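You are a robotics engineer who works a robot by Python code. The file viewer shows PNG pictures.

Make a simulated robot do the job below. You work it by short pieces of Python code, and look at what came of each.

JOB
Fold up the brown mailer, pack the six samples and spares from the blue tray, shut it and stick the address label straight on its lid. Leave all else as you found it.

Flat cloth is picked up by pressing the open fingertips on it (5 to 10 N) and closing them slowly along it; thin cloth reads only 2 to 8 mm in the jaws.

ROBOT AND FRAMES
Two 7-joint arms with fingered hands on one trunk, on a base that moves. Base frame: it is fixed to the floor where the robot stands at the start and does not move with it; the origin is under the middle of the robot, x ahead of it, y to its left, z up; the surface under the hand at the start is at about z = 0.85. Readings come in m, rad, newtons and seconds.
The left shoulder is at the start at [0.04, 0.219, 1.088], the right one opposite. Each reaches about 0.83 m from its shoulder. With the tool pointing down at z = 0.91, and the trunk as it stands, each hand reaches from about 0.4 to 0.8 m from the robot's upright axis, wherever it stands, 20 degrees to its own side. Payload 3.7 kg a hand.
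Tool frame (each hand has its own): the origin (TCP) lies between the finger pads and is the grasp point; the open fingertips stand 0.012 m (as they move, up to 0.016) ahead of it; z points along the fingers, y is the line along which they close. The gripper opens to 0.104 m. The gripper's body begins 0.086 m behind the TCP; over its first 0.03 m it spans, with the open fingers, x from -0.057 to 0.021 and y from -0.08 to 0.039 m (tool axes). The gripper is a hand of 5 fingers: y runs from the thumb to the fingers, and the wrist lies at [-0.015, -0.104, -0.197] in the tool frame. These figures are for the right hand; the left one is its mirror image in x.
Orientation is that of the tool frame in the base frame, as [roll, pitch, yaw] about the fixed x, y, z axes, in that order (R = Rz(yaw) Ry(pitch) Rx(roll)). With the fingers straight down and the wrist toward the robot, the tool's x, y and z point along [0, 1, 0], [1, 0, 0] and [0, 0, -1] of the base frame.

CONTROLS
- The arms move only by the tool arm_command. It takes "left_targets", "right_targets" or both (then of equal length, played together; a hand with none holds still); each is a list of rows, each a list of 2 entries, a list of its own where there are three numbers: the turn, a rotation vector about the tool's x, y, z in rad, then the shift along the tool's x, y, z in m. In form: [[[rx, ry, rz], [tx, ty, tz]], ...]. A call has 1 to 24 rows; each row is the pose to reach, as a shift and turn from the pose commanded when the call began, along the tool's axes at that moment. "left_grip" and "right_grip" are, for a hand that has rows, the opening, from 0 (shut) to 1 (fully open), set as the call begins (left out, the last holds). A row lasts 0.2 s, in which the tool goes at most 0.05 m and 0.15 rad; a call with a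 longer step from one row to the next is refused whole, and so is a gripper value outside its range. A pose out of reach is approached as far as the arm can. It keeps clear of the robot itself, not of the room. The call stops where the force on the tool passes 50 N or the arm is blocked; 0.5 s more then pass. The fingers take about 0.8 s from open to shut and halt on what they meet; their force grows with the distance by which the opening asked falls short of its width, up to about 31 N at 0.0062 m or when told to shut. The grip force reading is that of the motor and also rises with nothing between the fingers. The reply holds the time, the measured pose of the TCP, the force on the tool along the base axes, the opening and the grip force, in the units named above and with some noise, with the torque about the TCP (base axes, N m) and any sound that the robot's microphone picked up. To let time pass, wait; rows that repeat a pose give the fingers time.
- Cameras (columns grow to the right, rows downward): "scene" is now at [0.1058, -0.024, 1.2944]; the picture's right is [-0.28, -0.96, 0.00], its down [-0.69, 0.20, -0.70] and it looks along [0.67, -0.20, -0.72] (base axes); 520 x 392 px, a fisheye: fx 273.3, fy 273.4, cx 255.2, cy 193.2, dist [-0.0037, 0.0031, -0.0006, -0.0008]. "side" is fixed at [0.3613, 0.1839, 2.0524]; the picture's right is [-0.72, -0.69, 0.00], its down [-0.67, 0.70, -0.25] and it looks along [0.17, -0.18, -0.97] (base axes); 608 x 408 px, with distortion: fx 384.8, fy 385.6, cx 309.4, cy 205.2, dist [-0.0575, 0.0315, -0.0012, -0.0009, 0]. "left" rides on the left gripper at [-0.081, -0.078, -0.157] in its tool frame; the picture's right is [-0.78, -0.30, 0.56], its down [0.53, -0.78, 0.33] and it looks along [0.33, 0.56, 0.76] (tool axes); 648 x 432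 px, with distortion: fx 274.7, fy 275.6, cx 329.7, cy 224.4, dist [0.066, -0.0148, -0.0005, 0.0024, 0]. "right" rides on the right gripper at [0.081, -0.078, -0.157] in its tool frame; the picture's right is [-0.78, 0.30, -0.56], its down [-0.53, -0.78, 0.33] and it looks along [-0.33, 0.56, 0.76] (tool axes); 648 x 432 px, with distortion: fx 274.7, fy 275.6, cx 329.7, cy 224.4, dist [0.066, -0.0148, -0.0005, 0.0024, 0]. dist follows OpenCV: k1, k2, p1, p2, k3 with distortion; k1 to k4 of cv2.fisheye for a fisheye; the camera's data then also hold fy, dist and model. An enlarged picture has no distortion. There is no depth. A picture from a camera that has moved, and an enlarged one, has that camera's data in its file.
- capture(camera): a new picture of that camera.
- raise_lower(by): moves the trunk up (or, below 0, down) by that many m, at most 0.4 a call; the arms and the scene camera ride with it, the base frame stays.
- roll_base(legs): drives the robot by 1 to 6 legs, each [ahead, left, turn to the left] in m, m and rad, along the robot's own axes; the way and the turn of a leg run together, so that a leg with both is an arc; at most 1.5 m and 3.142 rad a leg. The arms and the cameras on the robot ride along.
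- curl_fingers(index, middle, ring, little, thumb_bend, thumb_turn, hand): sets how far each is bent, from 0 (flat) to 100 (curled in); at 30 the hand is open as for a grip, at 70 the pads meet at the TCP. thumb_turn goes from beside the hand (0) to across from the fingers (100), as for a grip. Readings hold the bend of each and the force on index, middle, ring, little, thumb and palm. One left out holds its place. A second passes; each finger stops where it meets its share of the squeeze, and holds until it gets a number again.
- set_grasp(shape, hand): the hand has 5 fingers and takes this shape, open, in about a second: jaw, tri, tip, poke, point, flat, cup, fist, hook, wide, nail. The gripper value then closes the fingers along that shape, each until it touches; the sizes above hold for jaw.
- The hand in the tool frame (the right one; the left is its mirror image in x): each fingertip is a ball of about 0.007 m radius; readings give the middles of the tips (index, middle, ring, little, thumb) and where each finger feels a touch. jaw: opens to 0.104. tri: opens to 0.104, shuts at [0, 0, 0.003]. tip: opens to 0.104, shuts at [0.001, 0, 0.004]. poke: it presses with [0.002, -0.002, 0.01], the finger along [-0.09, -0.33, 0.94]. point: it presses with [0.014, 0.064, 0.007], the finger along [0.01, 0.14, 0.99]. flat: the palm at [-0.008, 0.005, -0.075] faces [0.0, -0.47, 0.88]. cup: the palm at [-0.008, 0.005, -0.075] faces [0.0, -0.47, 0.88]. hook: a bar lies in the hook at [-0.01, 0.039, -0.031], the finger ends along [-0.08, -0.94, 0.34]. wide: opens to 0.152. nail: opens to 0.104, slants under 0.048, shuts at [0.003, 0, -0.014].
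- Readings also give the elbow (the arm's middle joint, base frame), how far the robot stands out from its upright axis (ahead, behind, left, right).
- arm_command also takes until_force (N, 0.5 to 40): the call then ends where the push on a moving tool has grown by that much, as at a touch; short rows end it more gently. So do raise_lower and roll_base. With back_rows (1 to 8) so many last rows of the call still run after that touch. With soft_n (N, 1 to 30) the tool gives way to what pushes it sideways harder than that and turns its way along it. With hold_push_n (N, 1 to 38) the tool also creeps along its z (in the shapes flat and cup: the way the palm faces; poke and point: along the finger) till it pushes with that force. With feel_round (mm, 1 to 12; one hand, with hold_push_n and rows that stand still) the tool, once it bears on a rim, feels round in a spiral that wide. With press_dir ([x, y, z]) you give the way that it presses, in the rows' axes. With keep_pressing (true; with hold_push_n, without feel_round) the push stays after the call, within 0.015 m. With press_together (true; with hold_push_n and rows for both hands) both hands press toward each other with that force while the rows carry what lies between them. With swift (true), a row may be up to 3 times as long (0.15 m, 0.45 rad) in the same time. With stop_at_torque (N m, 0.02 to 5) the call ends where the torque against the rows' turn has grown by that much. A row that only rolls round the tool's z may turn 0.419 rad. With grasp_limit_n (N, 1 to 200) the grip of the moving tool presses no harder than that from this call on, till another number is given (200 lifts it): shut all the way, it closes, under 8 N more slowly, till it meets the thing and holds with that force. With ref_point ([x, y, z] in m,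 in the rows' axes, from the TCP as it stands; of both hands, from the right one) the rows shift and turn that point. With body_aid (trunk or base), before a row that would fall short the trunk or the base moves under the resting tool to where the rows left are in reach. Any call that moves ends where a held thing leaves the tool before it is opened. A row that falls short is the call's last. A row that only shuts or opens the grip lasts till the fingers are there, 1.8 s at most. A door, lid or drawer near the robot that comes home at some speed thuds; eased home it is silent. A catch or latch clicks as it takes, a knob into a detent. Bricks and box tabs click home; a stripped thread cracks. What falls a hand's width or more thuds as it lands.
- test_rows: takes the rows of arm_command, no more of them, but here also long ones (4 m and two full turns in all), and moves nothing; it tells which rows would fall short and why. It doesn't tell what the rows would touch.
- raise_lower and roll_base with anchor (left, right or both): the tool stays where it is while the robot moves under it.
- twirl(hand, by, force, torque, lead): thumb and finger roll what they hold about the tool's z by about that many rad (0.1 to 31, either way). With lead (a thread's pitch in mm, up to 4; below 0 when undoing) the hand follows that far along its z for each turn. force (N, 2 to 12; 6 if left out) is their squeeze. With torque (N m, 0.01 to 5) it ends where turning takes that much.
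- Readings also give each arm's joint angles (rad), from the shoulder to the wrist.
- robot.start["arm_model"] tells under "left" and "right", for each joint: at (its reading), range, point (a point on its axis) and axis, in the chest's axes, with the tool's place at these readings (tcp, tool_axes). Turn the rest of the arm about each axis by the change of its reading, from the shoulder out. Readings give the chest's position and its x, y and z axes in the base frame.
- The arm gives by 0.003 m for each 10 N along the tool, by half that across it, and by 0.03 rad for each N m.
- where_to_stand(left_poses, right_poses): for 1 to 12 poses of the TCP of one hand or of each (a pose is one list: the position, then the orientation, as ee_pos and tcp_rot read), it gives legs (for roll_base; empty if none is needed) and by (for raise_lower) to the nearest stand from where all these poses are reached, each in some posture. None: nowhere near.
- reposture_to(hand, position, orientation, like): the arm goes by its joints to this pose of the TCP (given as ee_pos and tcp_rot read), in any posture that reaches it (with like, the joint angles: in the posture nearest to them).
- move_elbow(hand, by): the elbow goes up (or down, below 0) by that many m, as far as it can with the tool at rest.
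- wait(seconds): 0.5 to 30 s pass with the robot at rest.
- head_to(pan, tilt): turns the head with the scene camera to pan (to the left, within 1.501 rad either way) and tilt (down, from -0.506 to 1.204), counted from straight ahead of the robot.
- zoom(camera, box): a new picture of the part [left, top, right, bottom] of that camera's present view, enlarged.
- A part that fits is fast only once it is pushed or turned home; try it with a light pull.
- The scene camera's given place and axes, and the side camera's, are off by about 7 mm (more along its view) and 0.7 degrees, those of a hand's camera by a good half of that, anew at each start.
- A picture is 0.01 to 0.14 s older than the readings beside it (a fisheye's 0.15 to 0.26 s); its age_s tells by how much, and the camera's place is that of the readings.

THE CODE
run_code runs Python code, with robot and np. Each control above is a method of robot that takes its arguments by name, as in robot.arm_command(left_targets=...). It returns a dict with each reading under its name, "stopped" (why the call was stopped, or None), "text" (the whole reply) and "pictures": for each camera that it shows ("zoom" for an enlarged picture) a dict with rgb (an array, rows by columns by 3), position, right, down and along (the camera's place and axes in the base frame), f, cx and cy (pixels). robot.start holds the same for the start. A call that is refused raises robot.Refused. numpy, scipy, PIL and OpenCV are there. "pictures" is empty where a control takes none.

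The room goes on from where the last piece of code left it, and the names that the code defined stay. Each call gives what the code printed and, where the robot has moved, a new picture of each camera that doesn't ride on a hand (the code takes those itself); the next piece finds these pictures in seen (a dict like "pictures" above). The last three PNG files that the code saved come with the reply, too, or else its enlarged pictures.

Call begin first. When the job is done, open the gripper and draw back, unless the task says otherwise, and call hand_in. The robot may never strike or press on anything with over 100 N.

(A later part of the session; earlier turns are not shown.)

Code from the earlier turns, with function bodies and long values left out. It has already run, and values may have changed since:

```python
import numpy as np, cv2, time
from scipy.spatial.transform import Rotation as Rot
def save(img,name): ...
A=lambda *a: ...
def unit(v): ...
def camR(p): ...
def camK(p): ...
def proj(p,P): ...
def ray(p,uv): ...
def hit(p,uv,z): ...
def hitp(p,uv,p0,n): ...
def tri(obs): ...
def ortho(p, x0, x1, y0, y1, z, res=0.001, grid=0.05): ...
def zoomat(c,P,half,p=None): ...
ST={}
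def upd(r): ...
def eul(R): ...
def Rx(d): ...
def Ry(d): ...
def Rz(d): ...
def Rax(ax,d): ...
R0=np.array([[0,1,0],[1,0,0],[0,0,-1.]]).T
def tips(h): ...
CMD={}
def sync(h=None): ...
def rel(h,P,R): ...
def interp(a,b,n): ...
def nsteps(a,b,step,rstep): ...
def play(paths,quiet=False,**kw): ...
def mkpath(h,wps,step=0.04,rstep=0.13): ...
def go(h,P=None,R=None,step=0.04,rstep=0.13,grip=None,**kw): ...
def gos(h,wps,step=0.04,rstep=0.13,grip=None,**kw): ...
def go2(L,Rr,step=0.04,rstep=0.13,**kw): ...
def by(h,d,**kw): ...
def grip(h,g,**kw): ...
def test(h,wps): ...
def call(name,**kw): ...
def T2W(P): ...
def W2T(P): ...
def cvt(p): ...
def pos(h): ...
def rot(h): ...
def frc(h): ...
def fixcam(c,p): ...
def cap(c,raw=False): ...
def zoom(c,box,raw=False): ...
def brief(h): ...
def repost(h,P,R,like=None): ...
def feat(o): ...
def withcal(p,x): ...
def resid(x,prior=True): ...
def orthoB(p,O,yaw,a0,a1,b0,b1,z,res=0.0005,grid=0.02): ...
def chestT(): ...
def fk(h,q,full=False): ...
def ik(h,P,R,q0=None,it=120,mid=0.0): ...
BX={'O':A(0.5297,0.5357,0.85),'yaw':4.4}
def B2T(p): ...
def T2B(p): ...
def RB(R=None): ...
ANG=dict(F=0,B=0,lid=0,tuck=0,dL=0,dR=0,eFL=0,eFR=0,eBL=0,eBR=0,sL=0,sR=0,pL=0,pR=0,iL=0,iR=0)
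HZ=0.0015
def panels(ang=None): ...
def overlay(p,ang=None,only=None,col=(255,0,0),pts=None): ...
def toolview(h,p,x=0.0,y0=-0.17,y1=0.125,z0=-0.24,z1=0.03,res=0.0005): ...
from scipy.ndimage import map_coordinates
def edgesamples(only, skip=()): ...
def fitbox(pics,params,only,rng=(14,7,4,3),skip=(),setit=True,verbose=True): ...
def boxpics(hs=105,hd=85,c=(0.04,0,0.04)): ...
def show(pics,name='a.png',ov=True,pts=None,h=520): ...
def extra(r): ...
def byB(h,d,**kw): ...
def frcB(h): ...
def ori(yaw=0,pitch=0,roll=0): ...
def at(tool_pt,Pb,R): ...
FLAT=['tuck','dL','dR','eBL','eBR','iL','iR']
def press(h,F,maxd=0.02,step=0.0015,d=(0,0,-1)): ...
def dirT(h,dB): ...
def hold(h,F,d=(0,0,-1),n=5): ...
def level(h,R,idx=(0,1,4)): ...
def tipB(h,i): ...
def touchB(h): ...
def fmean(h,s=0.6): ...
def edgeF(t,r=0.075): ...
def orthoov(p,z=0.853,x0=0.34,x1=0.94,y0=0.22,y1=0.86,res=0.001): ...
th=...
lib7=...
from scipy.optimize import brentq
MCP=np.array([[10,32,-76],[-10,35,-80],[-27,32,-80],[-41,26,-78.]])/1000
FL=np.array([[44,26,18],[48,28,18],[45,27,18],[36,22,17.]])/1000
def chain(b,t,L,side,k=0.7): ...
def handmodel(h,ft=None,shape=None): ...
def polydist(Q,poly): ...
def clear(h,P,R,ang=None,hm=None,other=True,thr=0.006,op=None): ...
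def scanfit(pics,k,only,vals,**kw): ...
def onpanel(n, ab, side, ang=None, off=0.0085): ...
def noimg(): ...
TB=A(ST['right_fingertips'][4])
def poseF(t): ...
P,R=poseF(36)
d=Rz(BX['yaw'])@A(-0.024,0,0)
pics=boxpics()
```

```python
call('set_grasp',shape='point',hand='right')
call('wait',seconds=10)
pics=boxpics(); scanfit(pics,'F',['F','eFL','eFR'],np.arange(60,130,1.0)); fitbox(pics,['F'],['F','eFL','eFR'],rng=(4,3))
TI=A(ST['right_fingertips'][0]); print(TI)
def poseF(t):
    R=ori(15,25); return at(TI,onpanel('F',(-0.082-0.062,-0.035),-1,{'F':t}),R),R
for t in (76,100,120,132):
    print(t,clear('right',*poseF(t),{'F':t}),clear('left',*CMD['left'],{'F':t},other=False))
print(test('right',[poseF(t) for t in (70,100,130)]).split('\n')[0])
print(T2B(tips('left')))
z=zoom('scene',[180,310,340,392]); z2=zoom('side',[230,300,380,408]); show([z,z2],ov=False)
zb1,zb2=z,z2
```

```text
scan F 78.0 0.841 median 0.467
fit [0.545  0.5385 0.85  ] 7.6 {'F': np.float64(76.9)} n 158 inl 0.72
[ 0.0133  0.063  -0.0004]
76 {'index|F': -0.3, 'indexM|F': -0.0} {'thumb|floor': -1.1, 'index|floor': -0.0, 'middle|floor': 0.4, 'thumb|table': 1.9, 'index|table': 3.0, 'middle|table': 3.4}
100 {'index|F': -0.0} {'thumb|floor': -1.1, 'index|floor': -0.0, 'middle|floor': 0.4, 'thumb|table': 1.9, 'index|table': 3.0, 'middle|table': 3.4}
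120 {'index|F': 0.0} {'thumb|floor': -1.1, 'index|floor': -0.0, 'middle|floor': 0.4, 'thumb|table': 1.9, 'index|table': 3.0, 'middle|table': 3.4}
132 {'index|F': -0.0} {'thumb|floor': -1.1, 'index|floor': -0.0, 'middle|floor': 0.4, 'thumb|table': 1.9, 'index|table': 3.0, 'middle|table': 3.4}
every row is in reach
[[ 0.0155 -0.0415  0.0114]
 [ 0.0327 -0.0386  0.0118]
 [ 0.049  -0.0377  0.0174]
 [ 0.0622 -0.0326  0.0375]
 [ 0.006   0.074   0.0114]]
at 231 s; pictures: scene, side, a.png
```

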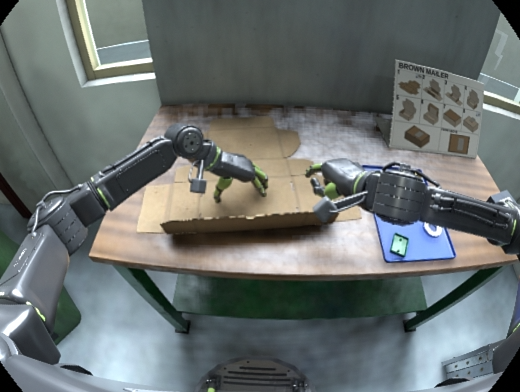

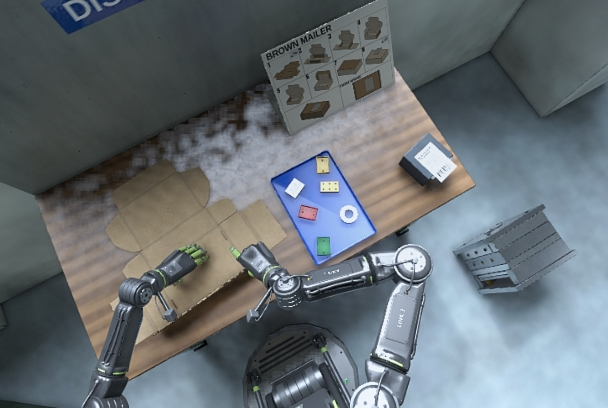

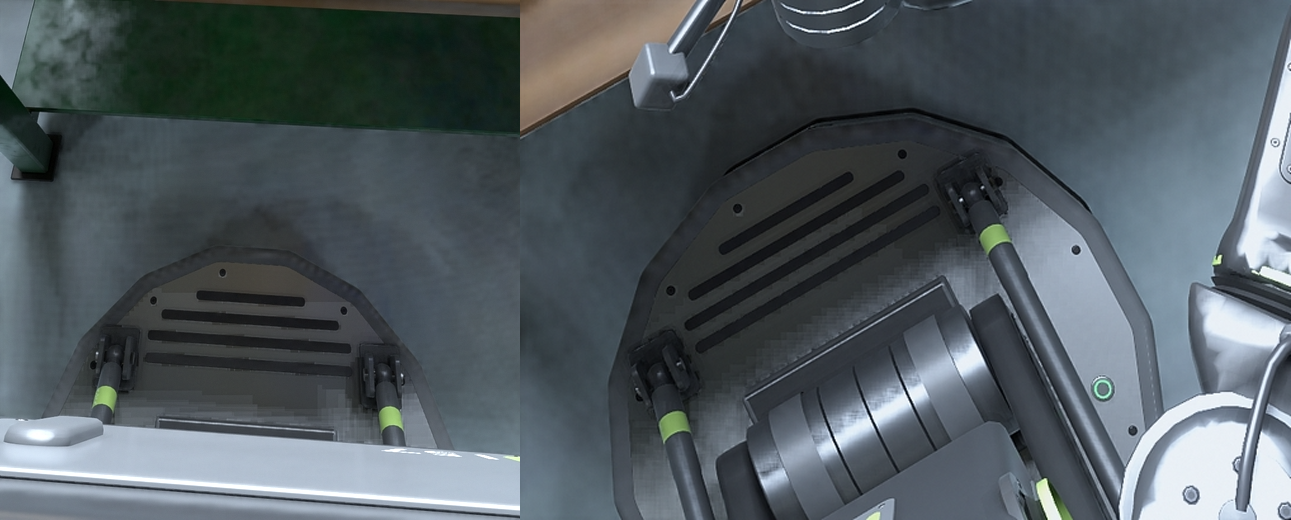

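```python
s=zb2['rgb'].shape[0]/520
Xb,e=tri([(zb1,[222,272]),(zb2,[(738-520)*s,209*s])]); print('bolt',Xb,e,'base front',hit(zb1,[255,247],Xb[2]))
print('leg foot',hit(zb1,[[53,180],[60,135]],0.0),'shelf',[hit(zb1,[260,123],z)[0].round(3) for z in (0.15,0.2,0.25,0.3)])
def poseF(t):
    R=ori(15,np.interp(t,[76,110],[35,22])); return at(TI,onpanel('F',(-0.082-0.063,-0.02),-1,{'F':t}),R),R
P,R=poseF(66)
gos('right',[(CMD['right'][0]+A(-0.03,0,0.03),R),(P+A(-0.01,0,0.045),R),(P,R)])
gos('right',[poseF(t) for t in np.linspace(66,131,14)[1:]],quiet=True)
print(tipB('right',0),fmean('right'),ST['right_finger forces'],frcB('left').round(1))
FE=['F','eFL','eFR']
pics=boxpics(); fitbox(pics,['x','y','yaw'],FLAT); scanfit(pics,'F',FE,np.arange(100,150,1.0)); fitbox(pics,['F'],FE,rng=(4,3))
gos('right',[poseF(t) for t in np.linspace(131,80,7)[1:]],quiet=True)
byB('right',[-0.01,-0.12,0.06]); call('wait',seconds=1.0)
pics=boxpics(); fitbox(pics,['x','y','yaw'],FLAT); scanfit(pics,'F',FE,np.arange(60,130,1.0)); fitbox(pics,['F'],FE,rng=(4,3))
show(pics)
```

```text
bolt [0.2219 0.5281 0.2542] [0.0004, 0.0004] base front [0.2522 0.4858 0.2542]
leg foot [[0.3622 0.8405 0.    ]
 [0.4343 0.8446 0.    ]] shelf [np.float64(0.435), np.float64(0.422), np.float64(0.409), np.float64(0.396)]
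R p=[0.3917 0.4741 0.8704] f=[-0.7 -0.5  0.1] gap=0.0000 gf=0.1 ff=[0.0, 0.1, 0.0, 0.0, 0.1, 0.0]
[-0.0465 -0.0183  0.0577] [-3.98 -1.6   2.3 ] [5.2, 0.1, 0.1, 0.1, 0.0, 0.0] [ 1.2  0.2 11.1]
fit [0.5454 0.5383 0.85  ] 7.79 {} n 459 inl 0.87
scan F 130.0 0.944 median 0.72
fit [0.5454 0.5383 0.85  ] 7.79 {'F': np.float64(130.1)} n 196 inl 0.85
R p=[0.411  0.3526 0.9378] f=[ 0.   0.6 -0.2] gap=0.0000 gf=0.1 ff=[0.0, 0.0, 0.0, 0.0, 0.0, 0.0]
fit [0.5455 0.5383 0.85  ] 7.8 {} n 449 inl 0.88
scan F 93.0 0.955 median 0.6
fit [0.5455 0.5383 0.85  ] 7.8 {'F': np.float64(92.8)} n 183 inl 0.74
at 245 s; pictures: scene, side, a.png
```

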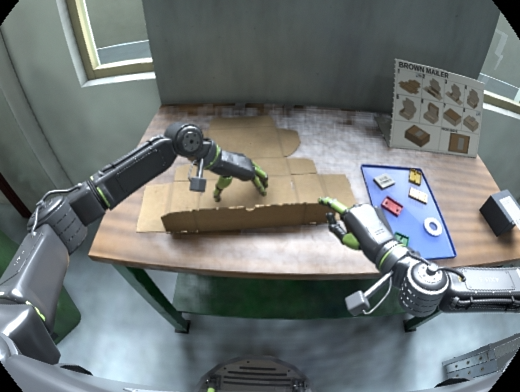

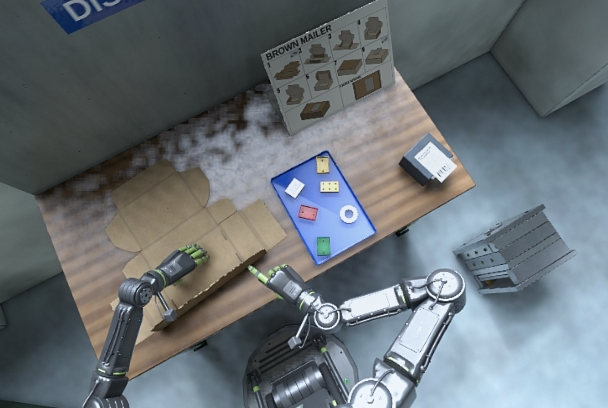

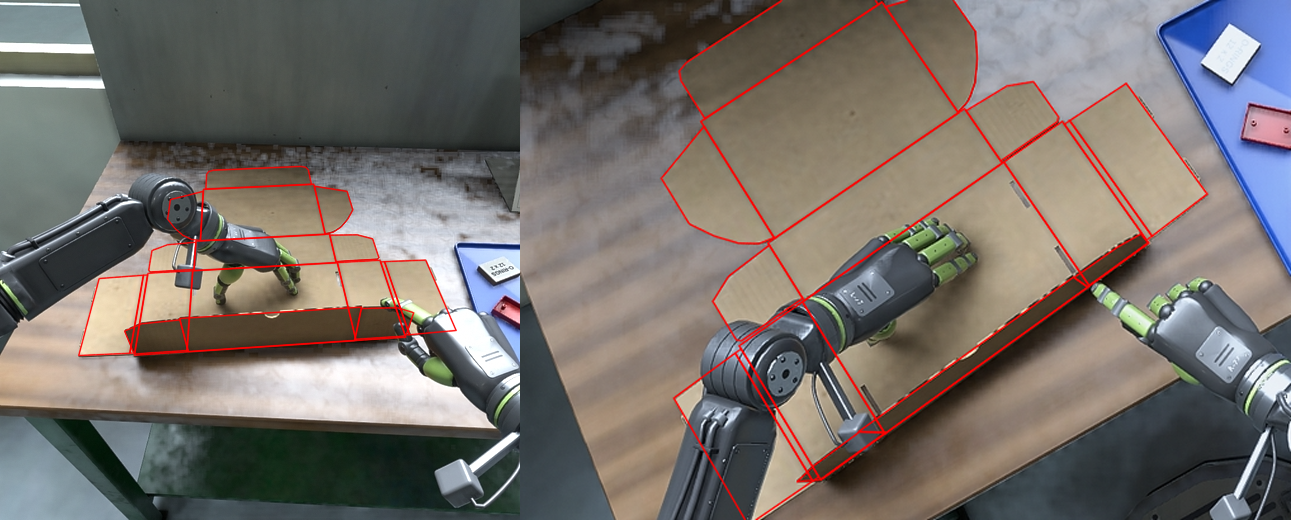

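```python
def moveBox(h,O,yaw,F=6,step=0.01):
    sync(h); P,R=CMD[h]; O0=BX['O'].copy(); y0=BX['yaw']; O=A(O[0],O[1],0.85)
    n=int(max(np.linalg.norm(O-O0)/step,abs(yaw-y0)/2.5))+1; path=[]
    for k in range(1,n+1):
        Rk=Rz((yaw-y0)*k/n); path.append((O0+(O-O0)*k/n+Rk@(P-O0),Rk@R))
    print(test(h,path[::max(1,n//4)]).split('\n')[0])
    r=play({h:path},hold_push_n=F,press_dir=dirT(h,[0,0,-1]))
    BX['O']=O; BX['yaw']=yaw
go('right',A(0.40,0.22,1.03),Rz(30)@R0)
play({'left':[(pos('left'),rot('left'))]*4},hold_push_n=6,press_dir=dirT('left',[0,0,-1]))
moveBox('left',(0.485,0.545),-12)
by('left',[0,0,0.03],step=0.01)
call('roll_base',legs=[[0.05,0,0]]); sync()
print(ST['robot x, y, heading'],W2T(ST['chest position']))
call('head_to',pan=0.05,tilt=0.92); call('wait',seconds=0.5)
pics=boxpics(); fitbox(pics,['x','y','yaw'],FLAT,rng=(25,14,7,4,3)); show(pics)
```

```text
R p=[0.4039 0.2209 1.0299] f=[-0.5 -1.1 -0.4] gap=0.0000 gf=0.1 ff=[0.0, 0.0, 0.0, 0.0, 0.1, 0.1]
L p=[0.5569 0.5567 0.8622] f=[-0.7  0.8  5.5] gap=0.0938 gf=0.0 ff=[0.1, 2.3, 0.0, 0.0, 3.7, 0.1]
every row is in reach
L p=[0.5024 0.5583 0.8619] f=[ 2.3 -1.2  6.4] gap=0.0926 gf=0.1 ff=[0.0, 2.5, 0.0, 0.1, 4.2, 0.0]
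L p=[0.5016 0.5588 0.8891] f=[ 0.1 -0.5 -0.4] gap=0.1035 gf=0.0 ff=[0.0, 0.0, 0.1, 0.1, 0.0, 0.0]
[0.195, 0.4539, -0.307] [0.0536 0.4895 1.1907]
fit [0.4758 0.5484 0.85  ] -10.65 {} n 111 inl 0.66
at 257 s; pictures: scene, side, a.png
```

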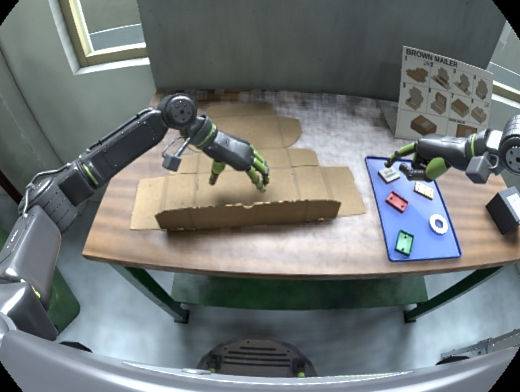

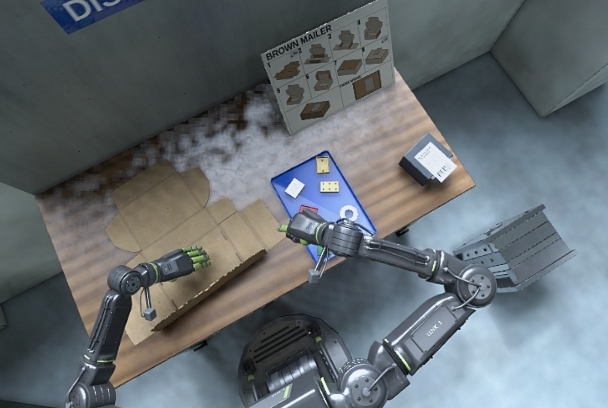

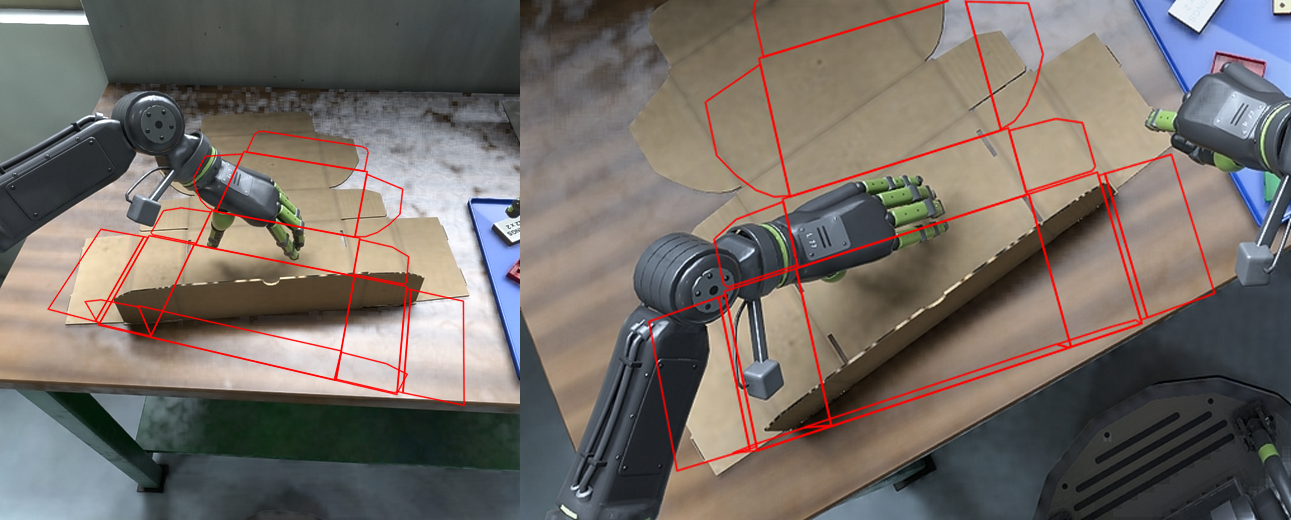

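```python
BX['O']=A(0.5455,0.5383,0.85); BX['yaw']=7.8
pics=boxpics(); fitbox(pics,['x','y','yaw'],FLAT,rng=(25,14,7,4,3))
by('left',[0,0,0.02],quiet=True)
call('set_grasp',shape='wide',hand='left'); print(ST['left_fingertips'],ST['left_bend'])
RL=level('left',ori(-80)); print(np.degrees(Rot.from_matrix(RL@ori(-80).T).as_rotvec()))
tl=A(ST['left_fingertips']); mid=(tl[0]+tl[1])/4+tl[4]/2
go('left',at(mid,[0.01,0.0,0.035],RL),RL)
by('left',[0,0,-0.021],step=0.007)
hold('left',6); print(T2B(tips('left')),ST.get('left_touch'),ST['left_fingertips'])
moveBox('left',(0.53,0.54),3)
pics=boxpics(); fitbox(pics,['x','y','yaw'],FLAT,rng=(25,14,7,4,3)); show(pics)
```

```text
fit [0.5454 0.5386 0.85  ] 7.75 {} n 437 inl 0.87
[[-0.0062, 0.081, -0.0126], [0.0106, 0.0801, -0.0102], [0.0276, 0.0821, -0.0153], [0.0438, 0.0741, -0.0329], [0.0006, -0.0825, -0.0133]] [15.0, 18.0, 14.0, 5.0, 0.0, 100.0]
[ 1.9328 -7.9499  0.    ]
L p=[0.5551 0.5376 0.8726] f=[0.4 0.  0.1] gap=0.1517 gf=0.1 ff=[0.0, 0.1, 0.0, 0.0, 0.1, 0.1]
L p=[0.555  0.539  0.8515] f=[0.1 0.3 0.4] gap=0.1517 gf=0.0 ff=[0.1, 0.1, 0.1, 0.0, 0.0, 0.0]
L p=[0.5562 0.5385 0.8449] f=[-1.4  1.2  4.3] gap=0.1518 gf=0.0 ff=[0.6, 1.7, 0.0, 0.0, 2.5, 0.0]
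[[ 0.0163 -0.0839  0.0106]
 [ 0.0341 -0.0811  0.0102]
 [ 0.0498 -0.0787  0.0168]
 [ 0.0622 -0.0678  0.0368]
 [-0.0053  0.0815  0.0103]] [[-0.0067, 0.0822, -0.0073], [0.0068, 0.0874, -0.006], None, None, [-0.0015, -0.0844, -0.0084]] [[-0.0061, 0.0823, -0.0159], [0.0117, 0.0825, -0.0129], [0.0283, 0.0828, -0.0172], [0.0451, 0.0744, -0.0351], [0.0005, -0.0844, -0.0164]]
every row is in reach
L p=[0.5411 0.539  0.8445] f=[3.3 0.1 5.5] gap=0.1512 gf=0.1 ff=[0.7, 1.7, 0.0, 0.0, 3.5, 0.1]
fit [0.5437 0.5384 0.85  ] 7.92 {} n 437 inl 0.85
at 263 s; pictures: scene, side, a.png
```

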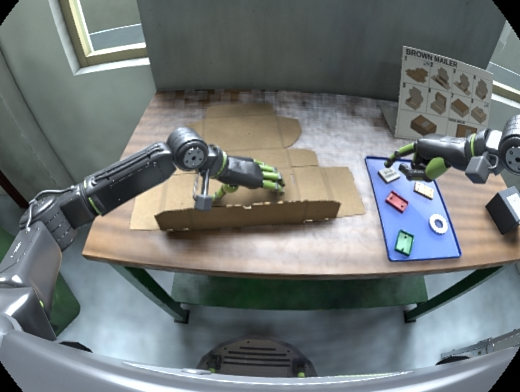

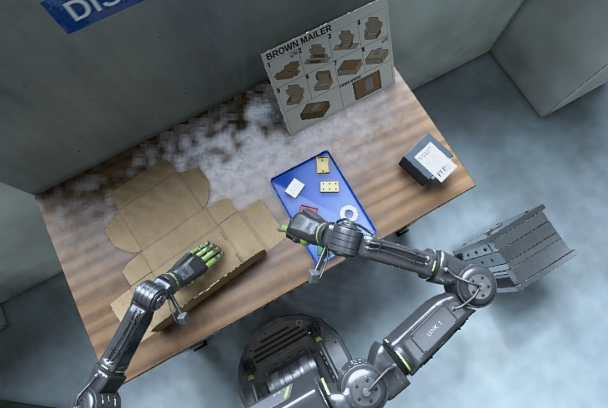

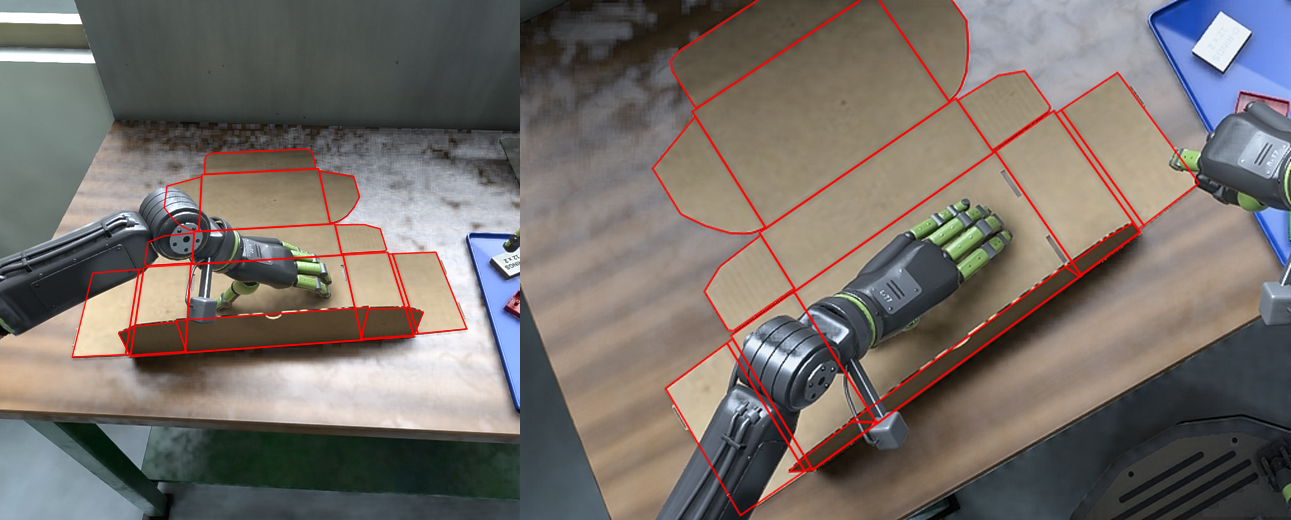

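```python
print(ST['left_fingertips'])
by('left',[0,0,0.05],step=0.02,quiet=True); by('left',[-0.03,0.22,0.10])
call('set_grasp',shape='jaw',hand='right'); grip('right',0.4,quiet=True)
R=ori(0,0); P=B2T([-0.080,-0.005,0.045])
print(test('right',[(P+A(0,0,0.08),R),(P,R)]).split('\n')[0])
gos('right',[(CMD['right'][0]+A(0,0,0.02),R),(P+A(0,0,0.07),R),(P,R)])
grip('right',0.0,grasp_limit_n=10)
print(T2B(tips('right')))
def carry(h,O,yaw,step=0.012,dz=0.0):
    P,R=CMD[h]; O0=BX['O'].copy(); y0=BX['yaw']; O=A(O[0],O[1],0.85)
    n=int(max(np.linalg.norm(O-O0)/step,abs(yaw-y0)/2.5))+1; path=[]
    for k in range(1,n+1):
        Rk=Rz((yaw-y0)*k/n); path.append((O0+(O-O0)*k/n+Rk@(P-O0)+A(0,0,dz),Rk@R))
    t=test(h,path[::max(1,n//4)]+[path[-1]]).split('\n')[0]; print(t)
    if not t.startswith('every'): return
    r=play({h:path}); BX['O']=O; BX['yaw']=yaw
carry('right',(0.495,0.545),-10)
pics=boxpics(); fitbox(pics,['x','y','yaw'],FLAT,rng=(25,14,7,4,3)); show(pics)
```

```text
[[-0.0054, 0.0843, -0.0147], [0.0107, 0.0842, -0.0132], [0.0283, 0.0828, -0.0172], [0.0451, 0.0744, -0.0351], [0.0026, -0.0845, -0.0146]]
L p=[0.5098 0.7613 0.9934] f=[ 0.1  0.7 -0.3] gap=0.1518 gf=0.1 ff=[0.0, 0.0, 0.0, 0.1, 0.1, 0.0]
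every row is in reach
R p=[0.4645 0.5213 0.8951] f=[ 0.5  0.4 -0.4] gap=0.0416 gf=0.1 ff=[0.1, 0.0, 0.0, 0.0, 0.0, 0.0]
R p=[0.4645 0.5215 0.8952] f=[-0.7  0.2  0.4] gap=0.0000 gf=10.2 ff=[1.1, 0.8, 0.3, 0.1, 2.7, 0.1]
[[-0.076  -0.0004  0.0408]
 [-0.0755 -0.0166  0.0405]
 [-0.0758 -0.0328  0.0459]
 [-0.0759 -0.0487  0.0574]
 [-0.0909 -0.0063  0.0423]]
every row is in reach
R p=[0.4156 0.5537 0.8956] f=[0.6 1.1 0.1] gap=0.0000 gf=9.5 ff=[4.1, 4.0, 0.8, 0.7, 9.7, 0.1]
fit [0.4972 0.5411 0.85  ] -12.75 {} n 407 inl 0.65
at 277 s; pictures: scene, side, a.png
```

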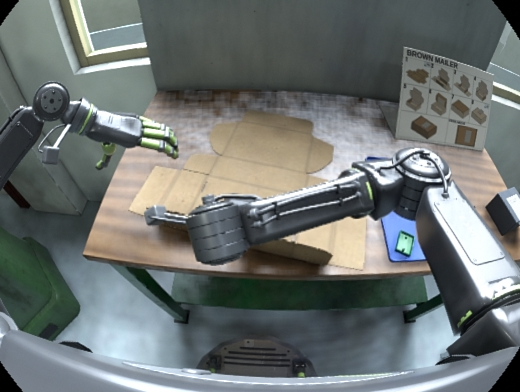

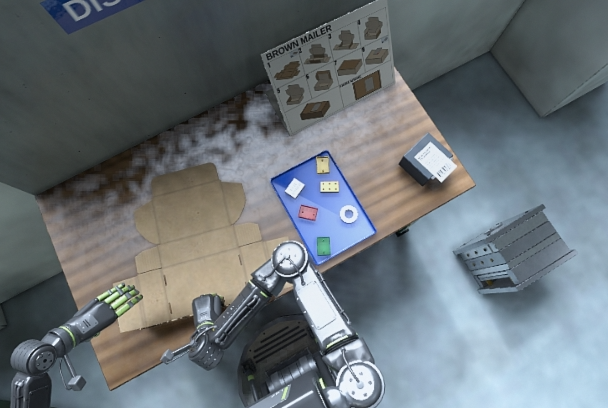

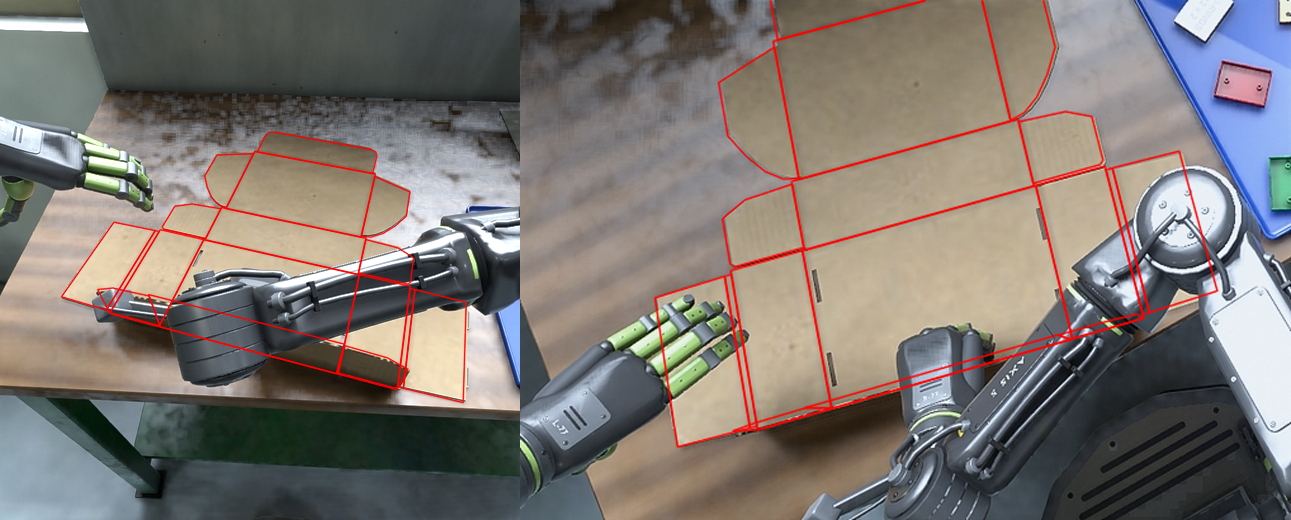

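```python
grip('right',0.35,quiet=True)
by('right',[0,0,0.07],step=0.02,quiet=True)
go('right',A(0.50,0.22,1.02),Rz(40)@R0)
call('set_grasp',shape='nail',hand='right'); grip('right',0.4,quiet=True)
call('wait',seconds=0.5)
pics=boxpics(); fitbox(pics,['x','y','yaw'],FLAT,rng=(14,7,4,3)); fitbox(pics,['F'],FE,rng=(7,4,3)); show(pics)
call('curl_fingers',hand='right',index=95); print(ST['right_fingertips'],ST['right_shape'])
hmR=handmodel('right',shape='nail')
RL=level('left',ori(-85)); tl=A(ST['left_fingertips']); mid=(tl[0]+tl[1])/4+tl[4]/2
PL=at(mid,[0.015,0.0,0.010],RL); print(test('left',[(PL,RL)]).split('\n')[0])
TB=A(ST['right_fingertips'][4])
def poseD(t,yaw=65,frac=0.6):
    Rb=Rax([0,-1,0],t*frac)@Rz(yaw)@Ry(-5)@R0; R=Rz(BX['yaw'])@Rb
    e=onpanel('dR',(0.21,-0.1725),0,{'B':t})
    return at(TB+A(0,0.005,0.007),e,R),R
for t in (0,15,30,45,60):
    print(t,clear('right',*poseD(t),{'B':t},hm=hmR,op=(PL,RL)))
print(test('right',[poseD(t) for t in (0,20,40,60)]).split('\n')[0])
```

```text
R p=[0.4998 0.2193 1.0216] f=[-0.4 -0.4 -0.3] gap=0.0373 gf=0.2 ff=[0.0, 0.0, 0.1, 0.0, 0.0, 0.0]
fit [0.4957 0.5386 0.85  ] -13.26 {} n 499 inl 0.9
fit [0.4957 0.5386 0.85  ] -13.26 {'F': np.float64(86.4)} n 194 inl 0.7
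[[0.0074, 0.0144, -0.0168], [-0.0099, -0.003, -0.0473], [-0.024, -0.0062, -0.0548], [-0.037, -0.0078, -0.0615], [0.0008, -0.0286, -0.0158]] fingers
every row is in reach
0 {'thumb|dR': -0.2, 'thumbM|table': 0.4, 'thumb|table': 0.5, 'index|dR': 2.8, 'indexM|dR': 3.4, 'indexM|lid': 4.2, 'index|lid': 5.2, 'index|table': 5.8}
15 {'thumb|dR': -0.3, 'indexM|dR': 1.6, 'index|dR': 1.7, 'indexM|lid': 2.5, 'index|lid': 3.5}
30 {'indexM|dR': -0.4, 'thumb|dR': -0.4, 'index|dR': 0.5, 'indexM|lid': 0.7, 'index|lid': 1.7}
45 {'indexM|dR': -2.5, 'index|dR': -1.5, 'indexM|lid': -1.1, 'thumb|dR': -0.6, 'index|lid': -0.1, 'ringP|dR': 5.7}
60 {'indexM|dR': -4.7, 'index|dR': -3.7, 'indexM|lid': -2.8, 'index|lid': -1.8, 'thumb|dR': -0.8, 'ringP|dR': 0.3, 'ringM|dR': 0.8, 'middleP|dR': 2.3, 'littleP|dR': 2.7, 'middleM|dR': 2.8, 'littleM|dR': 3.2, 'middle|dR': 6.0}
every row is in reach
at 287 s; pictures: scene, side, a.png
```

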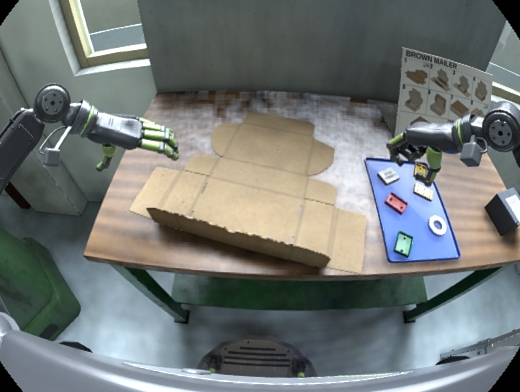

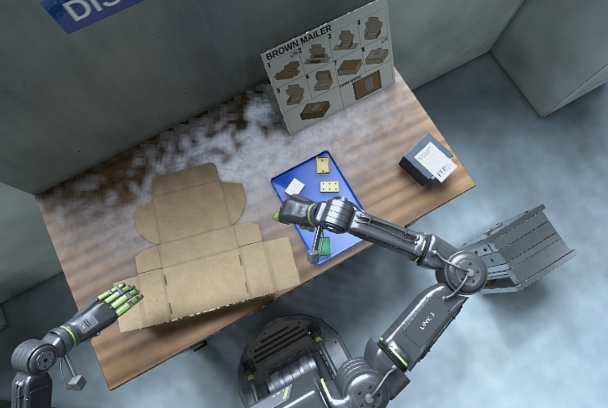

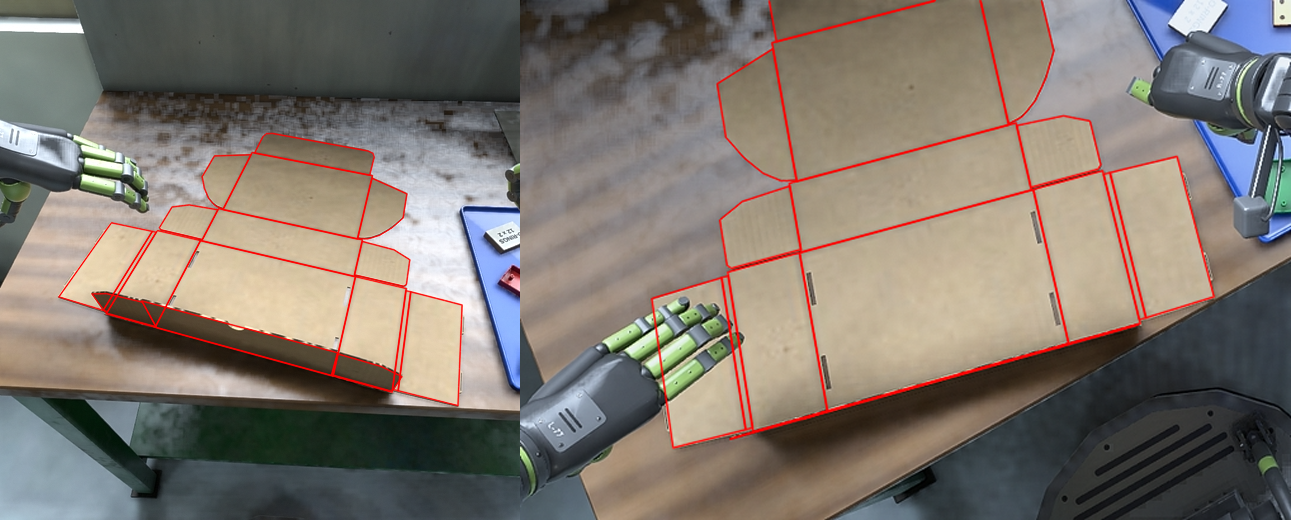

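```python
call('curl_fingers',hand='right',index=100); call('wait',seconds=1.0); print(ST['right_fingertips'],ST['right_bend'],ST['right_finger forces'])
hmR=handmodel('right',shape='nail')
lib8=r'''
def placehold(h,ab,yaw,F=12,high=0.11,idx=(0,1,4)):
    R=level(h,ori(yaw),idx); tl=A(ST[h+'_fingertips']); mid=(tl[idx[0]]+tl[idx[1]])/4+tl[idx[2]]/2
    P=at(mid,[ab[0],ab[1],0.010],R)
    print(clear(h,P+A(0,0,0.001),R,thr=0.008))
    gos(h,[(P+A(0,0,high),R),(P+A(0,0,0.02),R)],quiet=True); go(h,P+A(0,0,0.002),R,step=0.006,quiet=True)
    hold(h,F,n=8)
def carry(h,O,yaw,step=0.012,dz=0.0):
    P,R=CMD[h]; O0=BX['O'].copy(); y0=BX['yaw']; O=A(O[0],O[1],0.85)
    n=int(max(np.linalg.norm(O-O0)/step,abs(yaw-y0)/2.5))+1; path=[]
    for k in range(1,n+1):
        Rk=Rz((yaw-y0)*k/n); path.append((O0+(O-O0)*k/n+Rk@(P-O0)+A(0,0,dz),Rk@R))
    t=test(h,path[::max(1,n//4)]+[path[-1]]).split('\n')[0]; print(t)
    if not t.startswith('every'): return
    r=play({h:path}); BX['O']=O; BX['yaw']=yaw
def nailin(h,dB,fin=4,flim=3.5,n=12):
    for k in range(10):
        by(h,[0,0,-0.0012],quiet=True)
        if ST[h+'_finger forces'][fin]>0.6: break
    print('down',tipB(h,fin),ST[h+'_finger forces'])
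    dB=unit(dB)
    for k in range(n):
        byB(h,dB*0.0017,quiet=True); f=-frcB(h)@dB
        if f>flim: break
    print('in',k,tipB(h,fin),frcB(h).round(1),ST[h+'_finger forces'])
FE=['F','eFL','eFR']
'''
open('/workdir/lib8.py','w').write(lib8); exec(lib8)
placehold('left',(0.015,0.0),-85,F=13)
pics=boxpics(); fitbox(pics,['x','y','yaw'],FLAT,rng=(7,4,3))
TB=A(ST['right_fingertips'][4])
for t in (0,30,60):
    print(t,clear('right',*poseD(t,frac=0.8),{'B':t},hm=hmR))
print(test('right',[poseD(t,frac=0.8) for t in (0,20,40,60)]).split('\n')[0]); noimg()
```

```text
[[0.0051, -0.008, -0.0394], [-0.0099, -0.003, -0.0473], [-0.024, -0.0062, -0.0548], [-0.037, -0.0078, -0.0615], [0.0008, -0.0286, -0.0158]] [89.0, 93.0, 95.0, 96.0, 42.0, 100.0] [0.0, 0.1, 0.0, 0.0, 0.1, 0.0]
{'thumb|floor': 0.5, 'index|floor': 1.0, 'middle|floor': 1.0, 'thumb|table': 3.5, 'index|table': 4.0, 'middle|table': 4.0, 'ring|floor': 5.6}
L p=[0.5096 0.5343 0.8441] f=[-1.7  3.1 13.3] gap=0.1517 gf=0.1 ff=[0.0, 8.0, 0.0, 0.0, 5.5, 0.0]
fit [0.4956 0.5385 0.85  ] -13.24 {} n 447 inl 0.88
0 {'thumb|dR': -0.2, 'thumbM|table': 0.4, 'thumb|table': 0.5}
30 {'thumb|dR': -0.3}
60 {'thumb|dR': -0.4}
every row is in reach
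at 295 s; pictures: scene, side, a.png
```

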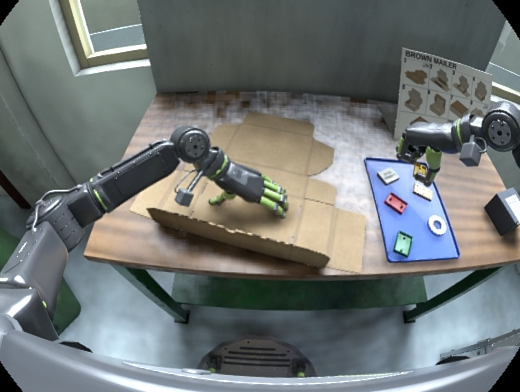

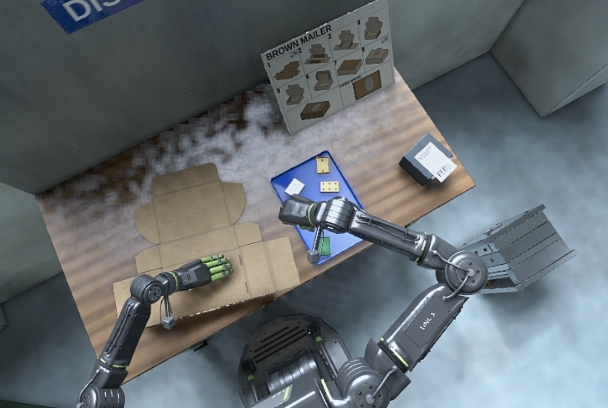

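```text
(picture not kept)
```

```python
hold('left',18)
nD=A(0.486,0.874,0)
def poseD(t,yaw=62,frac=0.8):
    Rb=Rax([0,-1,0],t*frac)@Rz(yaw)@Ry(-3)@R0; R=Rz(BX['yaw'])@Rb
    e=onpanel('dR',(0.21,-0.1725),0,{'B':t})
    return at(TB+A(0,0.005,0.007),e,R),R
P,R=poseD(0); P0=P-Rz(BX['yaw'])@nD*0.009
gos('right',[(P0+A(0,0,0.06),R),(P0+A(0,0,0.015),R)],quiet=True); go('right',P0+A(0,0,0.004),R,step=0.005)
nailin('right',nD,flim=3)
def arc_push(h,pose,t0,t1,ndir,F,n=4):
    # follow pose(t) relative to where the hand is now, with a push along ndir (box axes)
    Pa,Ra=pose(t0); Pc,Rc=CMD[h]; path=[]
    for t in np.linspace(t0,t1,n+1)[1:]:
        Pb,Rb=pose(t); path.append((Pc+Pb-Pa,Rb))
    return play({h:path},hold_push_n=F,press_dir=dirT(h,ndir),quiet=True)
th=0
for t in (6,12,20):
    arc_push('right',poseD,th,t,Rax([0,-1,0],(t+th)/2)@nD,3.5,n=5); th=t
    print(t,tipB('right',4),fmean('right'),ST['right_finger forces'],frcB('left').round(1))
    if ST['right_finger forces'][4]<0.4: break
pics=boxpics(); fitbox(pics,['x','y','yaw'],['iL','iR']+FE,rng=(7,4,3)); show([pics[0],zoomat('right',tips('right')[4],160)],ov=False)
```

```text
L p=[0.5098 0.5364 0.8439] f=[-2.7  3.5 17. ] gap=0.1518 gf=0.1 ff=[0.1, 9.4, 0.0, 0.1, 7.4, 0.0]
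R p=[0.6697 0.3335 0.8508] f=[-0.5 -0.6  0.7] gap=0.0339 gf=0.1 ff=[0.1, 0.0, 0.0, 0.1, 0.0, 0.0]
down [ 0.2035 -0.1867  0.0091] [0.0, 0.1, 0.0, 0.0, 1.4, 0.0]
in 7 [ 0.2053 -0.1756  0.0074] [-1.8 -3.3  2.3] [0.0, 0.0, 0.0, 0.1, 4.8, 0.0]
6 [ 0.2053 -0.1711  0.0195] [-0.15  0.26 -0.1 ] [0.0, 0.0, 0.1, 0.0, 0.1, 0.0] [-2.4  1.1 17.4]
fit [0.4958 0.5379 0.85  ] -12.99 {} n 347 inl 0.76
at 309 s; pictures: scene, side, a.png
```

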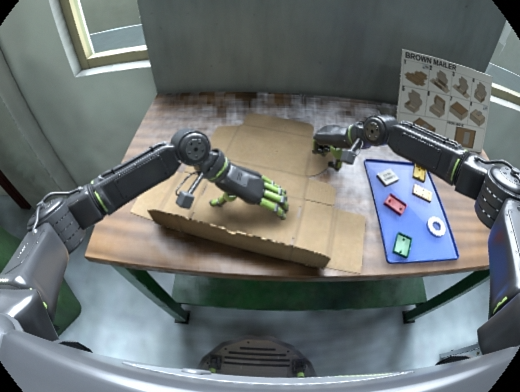

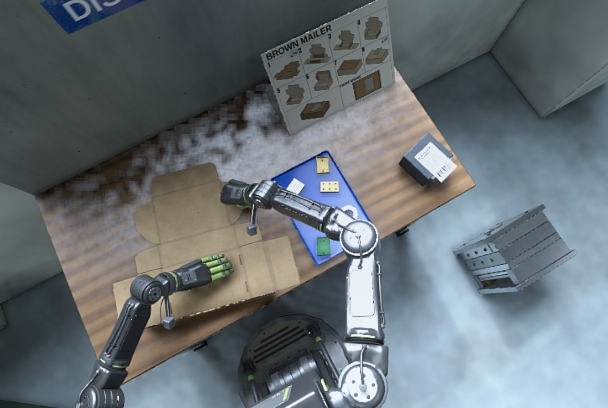

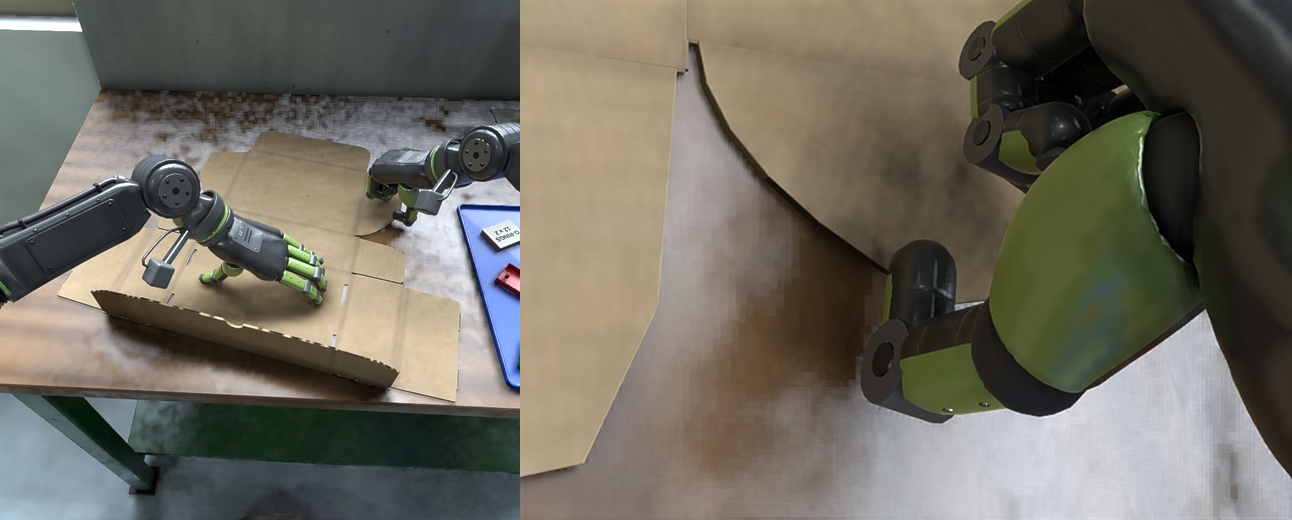

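```python
def poseD(t,yaw=62,frac=0.8):
    Rb=Rax([0,-1,0],t*frac)@Rz(yaw)@Ry(-5)@R0; R=Rz(BX['yaw'])@Rb
    e=onpanel('dR',(0.21,-0.1725),0,{'B':t})
    return at(TB+A(0,0.005,0.007),e,R),R
P,R=poseD(0); P0=P-Rz(BX['yaw'])@nD*0.008
gos('right',[(P0+A(0,0,0.015),R)],step=0.01,quiet=True); go('right',P0+A(0,0,0.002),R,step=0.005)
nailin('right',nD,flim=6)
print(ST.get('right_touch'),ST['right_fingertips'][4])
ims=[zoomat('right',tips('right')[4],50)]
for k in range(5):
    by('right',A(0,0,0.002)+Rz(BX['yaw'])@nD*0.0004,quiet=True)
    print(k,tipB('right',4),fmean('right'),ST['right_finger forces'][4],ST.get('right_touch'))
ims.append(zoomat('right',tips('right')[4],50)); show(ims,ov=False,h=400)
```

```text
R p=[0.6738 0.3322 0.8472] f=[-0.6 -0.3 -0.3] gap=0.0338 gf=0.0 ff=[0.1, 0.0, 0.1, 0.1, 0.0, 0.0]
down [ 0.203  -0.1857  0.0092] [0.0, 0.0, 0.0, 0.0, 3.6, 0.1]
in 11 [ 0.2126 -0.1712  0.0075] [-3.4 -5.3  2.3] [0.0, 0.0, 0.0, 0.0, 6.9, 0.1]
[None, None, None, None, [-0.0008, -0.0263, -0.0073]] [0.0011, -0.0292, -0.0141]
0 [ 0.2128 -0.1708  0.0078] [-2.27 -4.82  1.3 ] 5.9 [None, None, None, None, [-0.0013, -0.0257, -0.007]]
1 [ 0.2136 -0.1716  0.008 ] [-1.89 -4.48 -1.  ] 5.1 [None, None, None, None, [-0.002, -0.0251, -0.0061]]
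2 [ 0.2139 -0.1704  0.0099] [-1.58 -4.41 -0.3 ] 5.0 [None, None, None, None, [-0.0022, -0.0249, -0.0066]]
3 [ 0.2117 -0.1701  0.0121] [-1.86 -4.92 -1.2 ] 5.0 [None, None, None, None, [-0.0035, -0.0253, -0.0058]]
4 [ 0.2126 -0.1708  0.0141] [-2.   -4.89 -0.8 ] 4.7 [None, None, None, None, [-0.0029, -0.0255, -0.0052]]
at 324 s; pictures: scene, side, a.png
```

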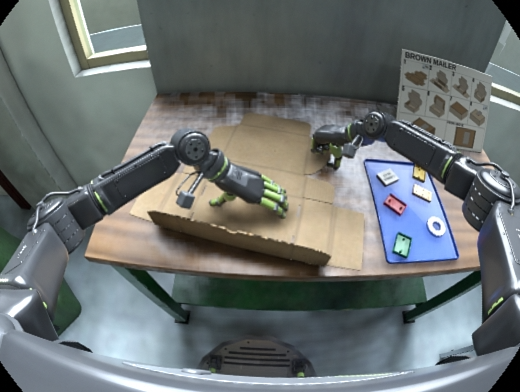

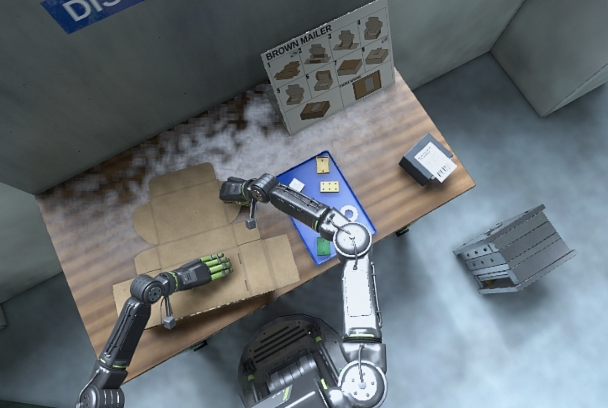

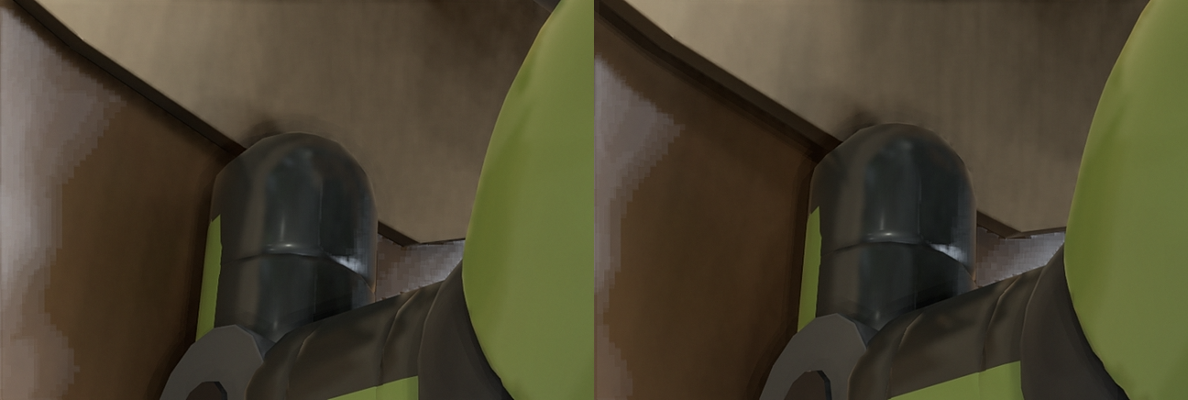

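```python
def arc_servo(h,pose,ts,ndir,F,fin=4,gain=0.0005,show_every=3):
    for k,(t0,t1) in enumerate(zip(ts[:-1],ts[1:])):
        Pa,Ra=pose(t0); Pb,Rb=pose(t1); n=unit(ndir(t1)); f=-frcB(h)@n; ff=ST[h+'_finger forces'][fin]
        e=np.clip((F-0.5*(f+ff*0.9))*gain,-0.001,0.002)
        go(h,CMD[h][0]+Pb-Pa+Rz(BX['yaw'])@n*e,Rb,step=0.003,quiet=True)
        ff=ST[h+'_finger forces'][fin]
        if k%show_every==0 or ff<0.4: print(round(t1,1),tipB(h,fin),frcB(h).round(1),ff,(ST.get(h+'_touch') or [None]*5)[fin])
        if ff<0.4: print('lost'); return t1
    return t1
def poseD(t,yaw=62,frac=0.6):
    Rb=Rax([0,-1,0],t*frac)@Rz(yaw)@Ry(-5)@R0; R=Rz(BX['yaw'])@Rb
    e=onpanel('dR',(0.21,-0.1725),0,{'B':t})
    return at(TB+A(0,0.005,0.007),e,R),R
ndD=lambda t: Rax([0,-1,0],t)@nD
th=arc_servo('right',poseD,np.arange(3,24.1,1.5),ndD,5.5)
pics=boxpics(); fitbox(pics,['x','y','yaw'],['iL','iR']+FE,rng=(7,4,3)); show([pics[0],zoomat('right',tips('right')[4],160)],ov=False)
```

```text
4.5 [ 0.2127 -0.1691  0.0185] [-2.  -4.7 -0.1] 4.8 [-0.0028, -0.0247, -0.0063]
7.5 [ 0.2141 -0.1645  0.0277] [-0.2  0.1  1.1] 0.0 [-0.0019, -0.025, -0.0056]
lost
fit [0.4972 0.5385 0.85  ] -11.57 {} n 350 inl 0.72
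at 327 s; pictures: scene, side, a.png
```

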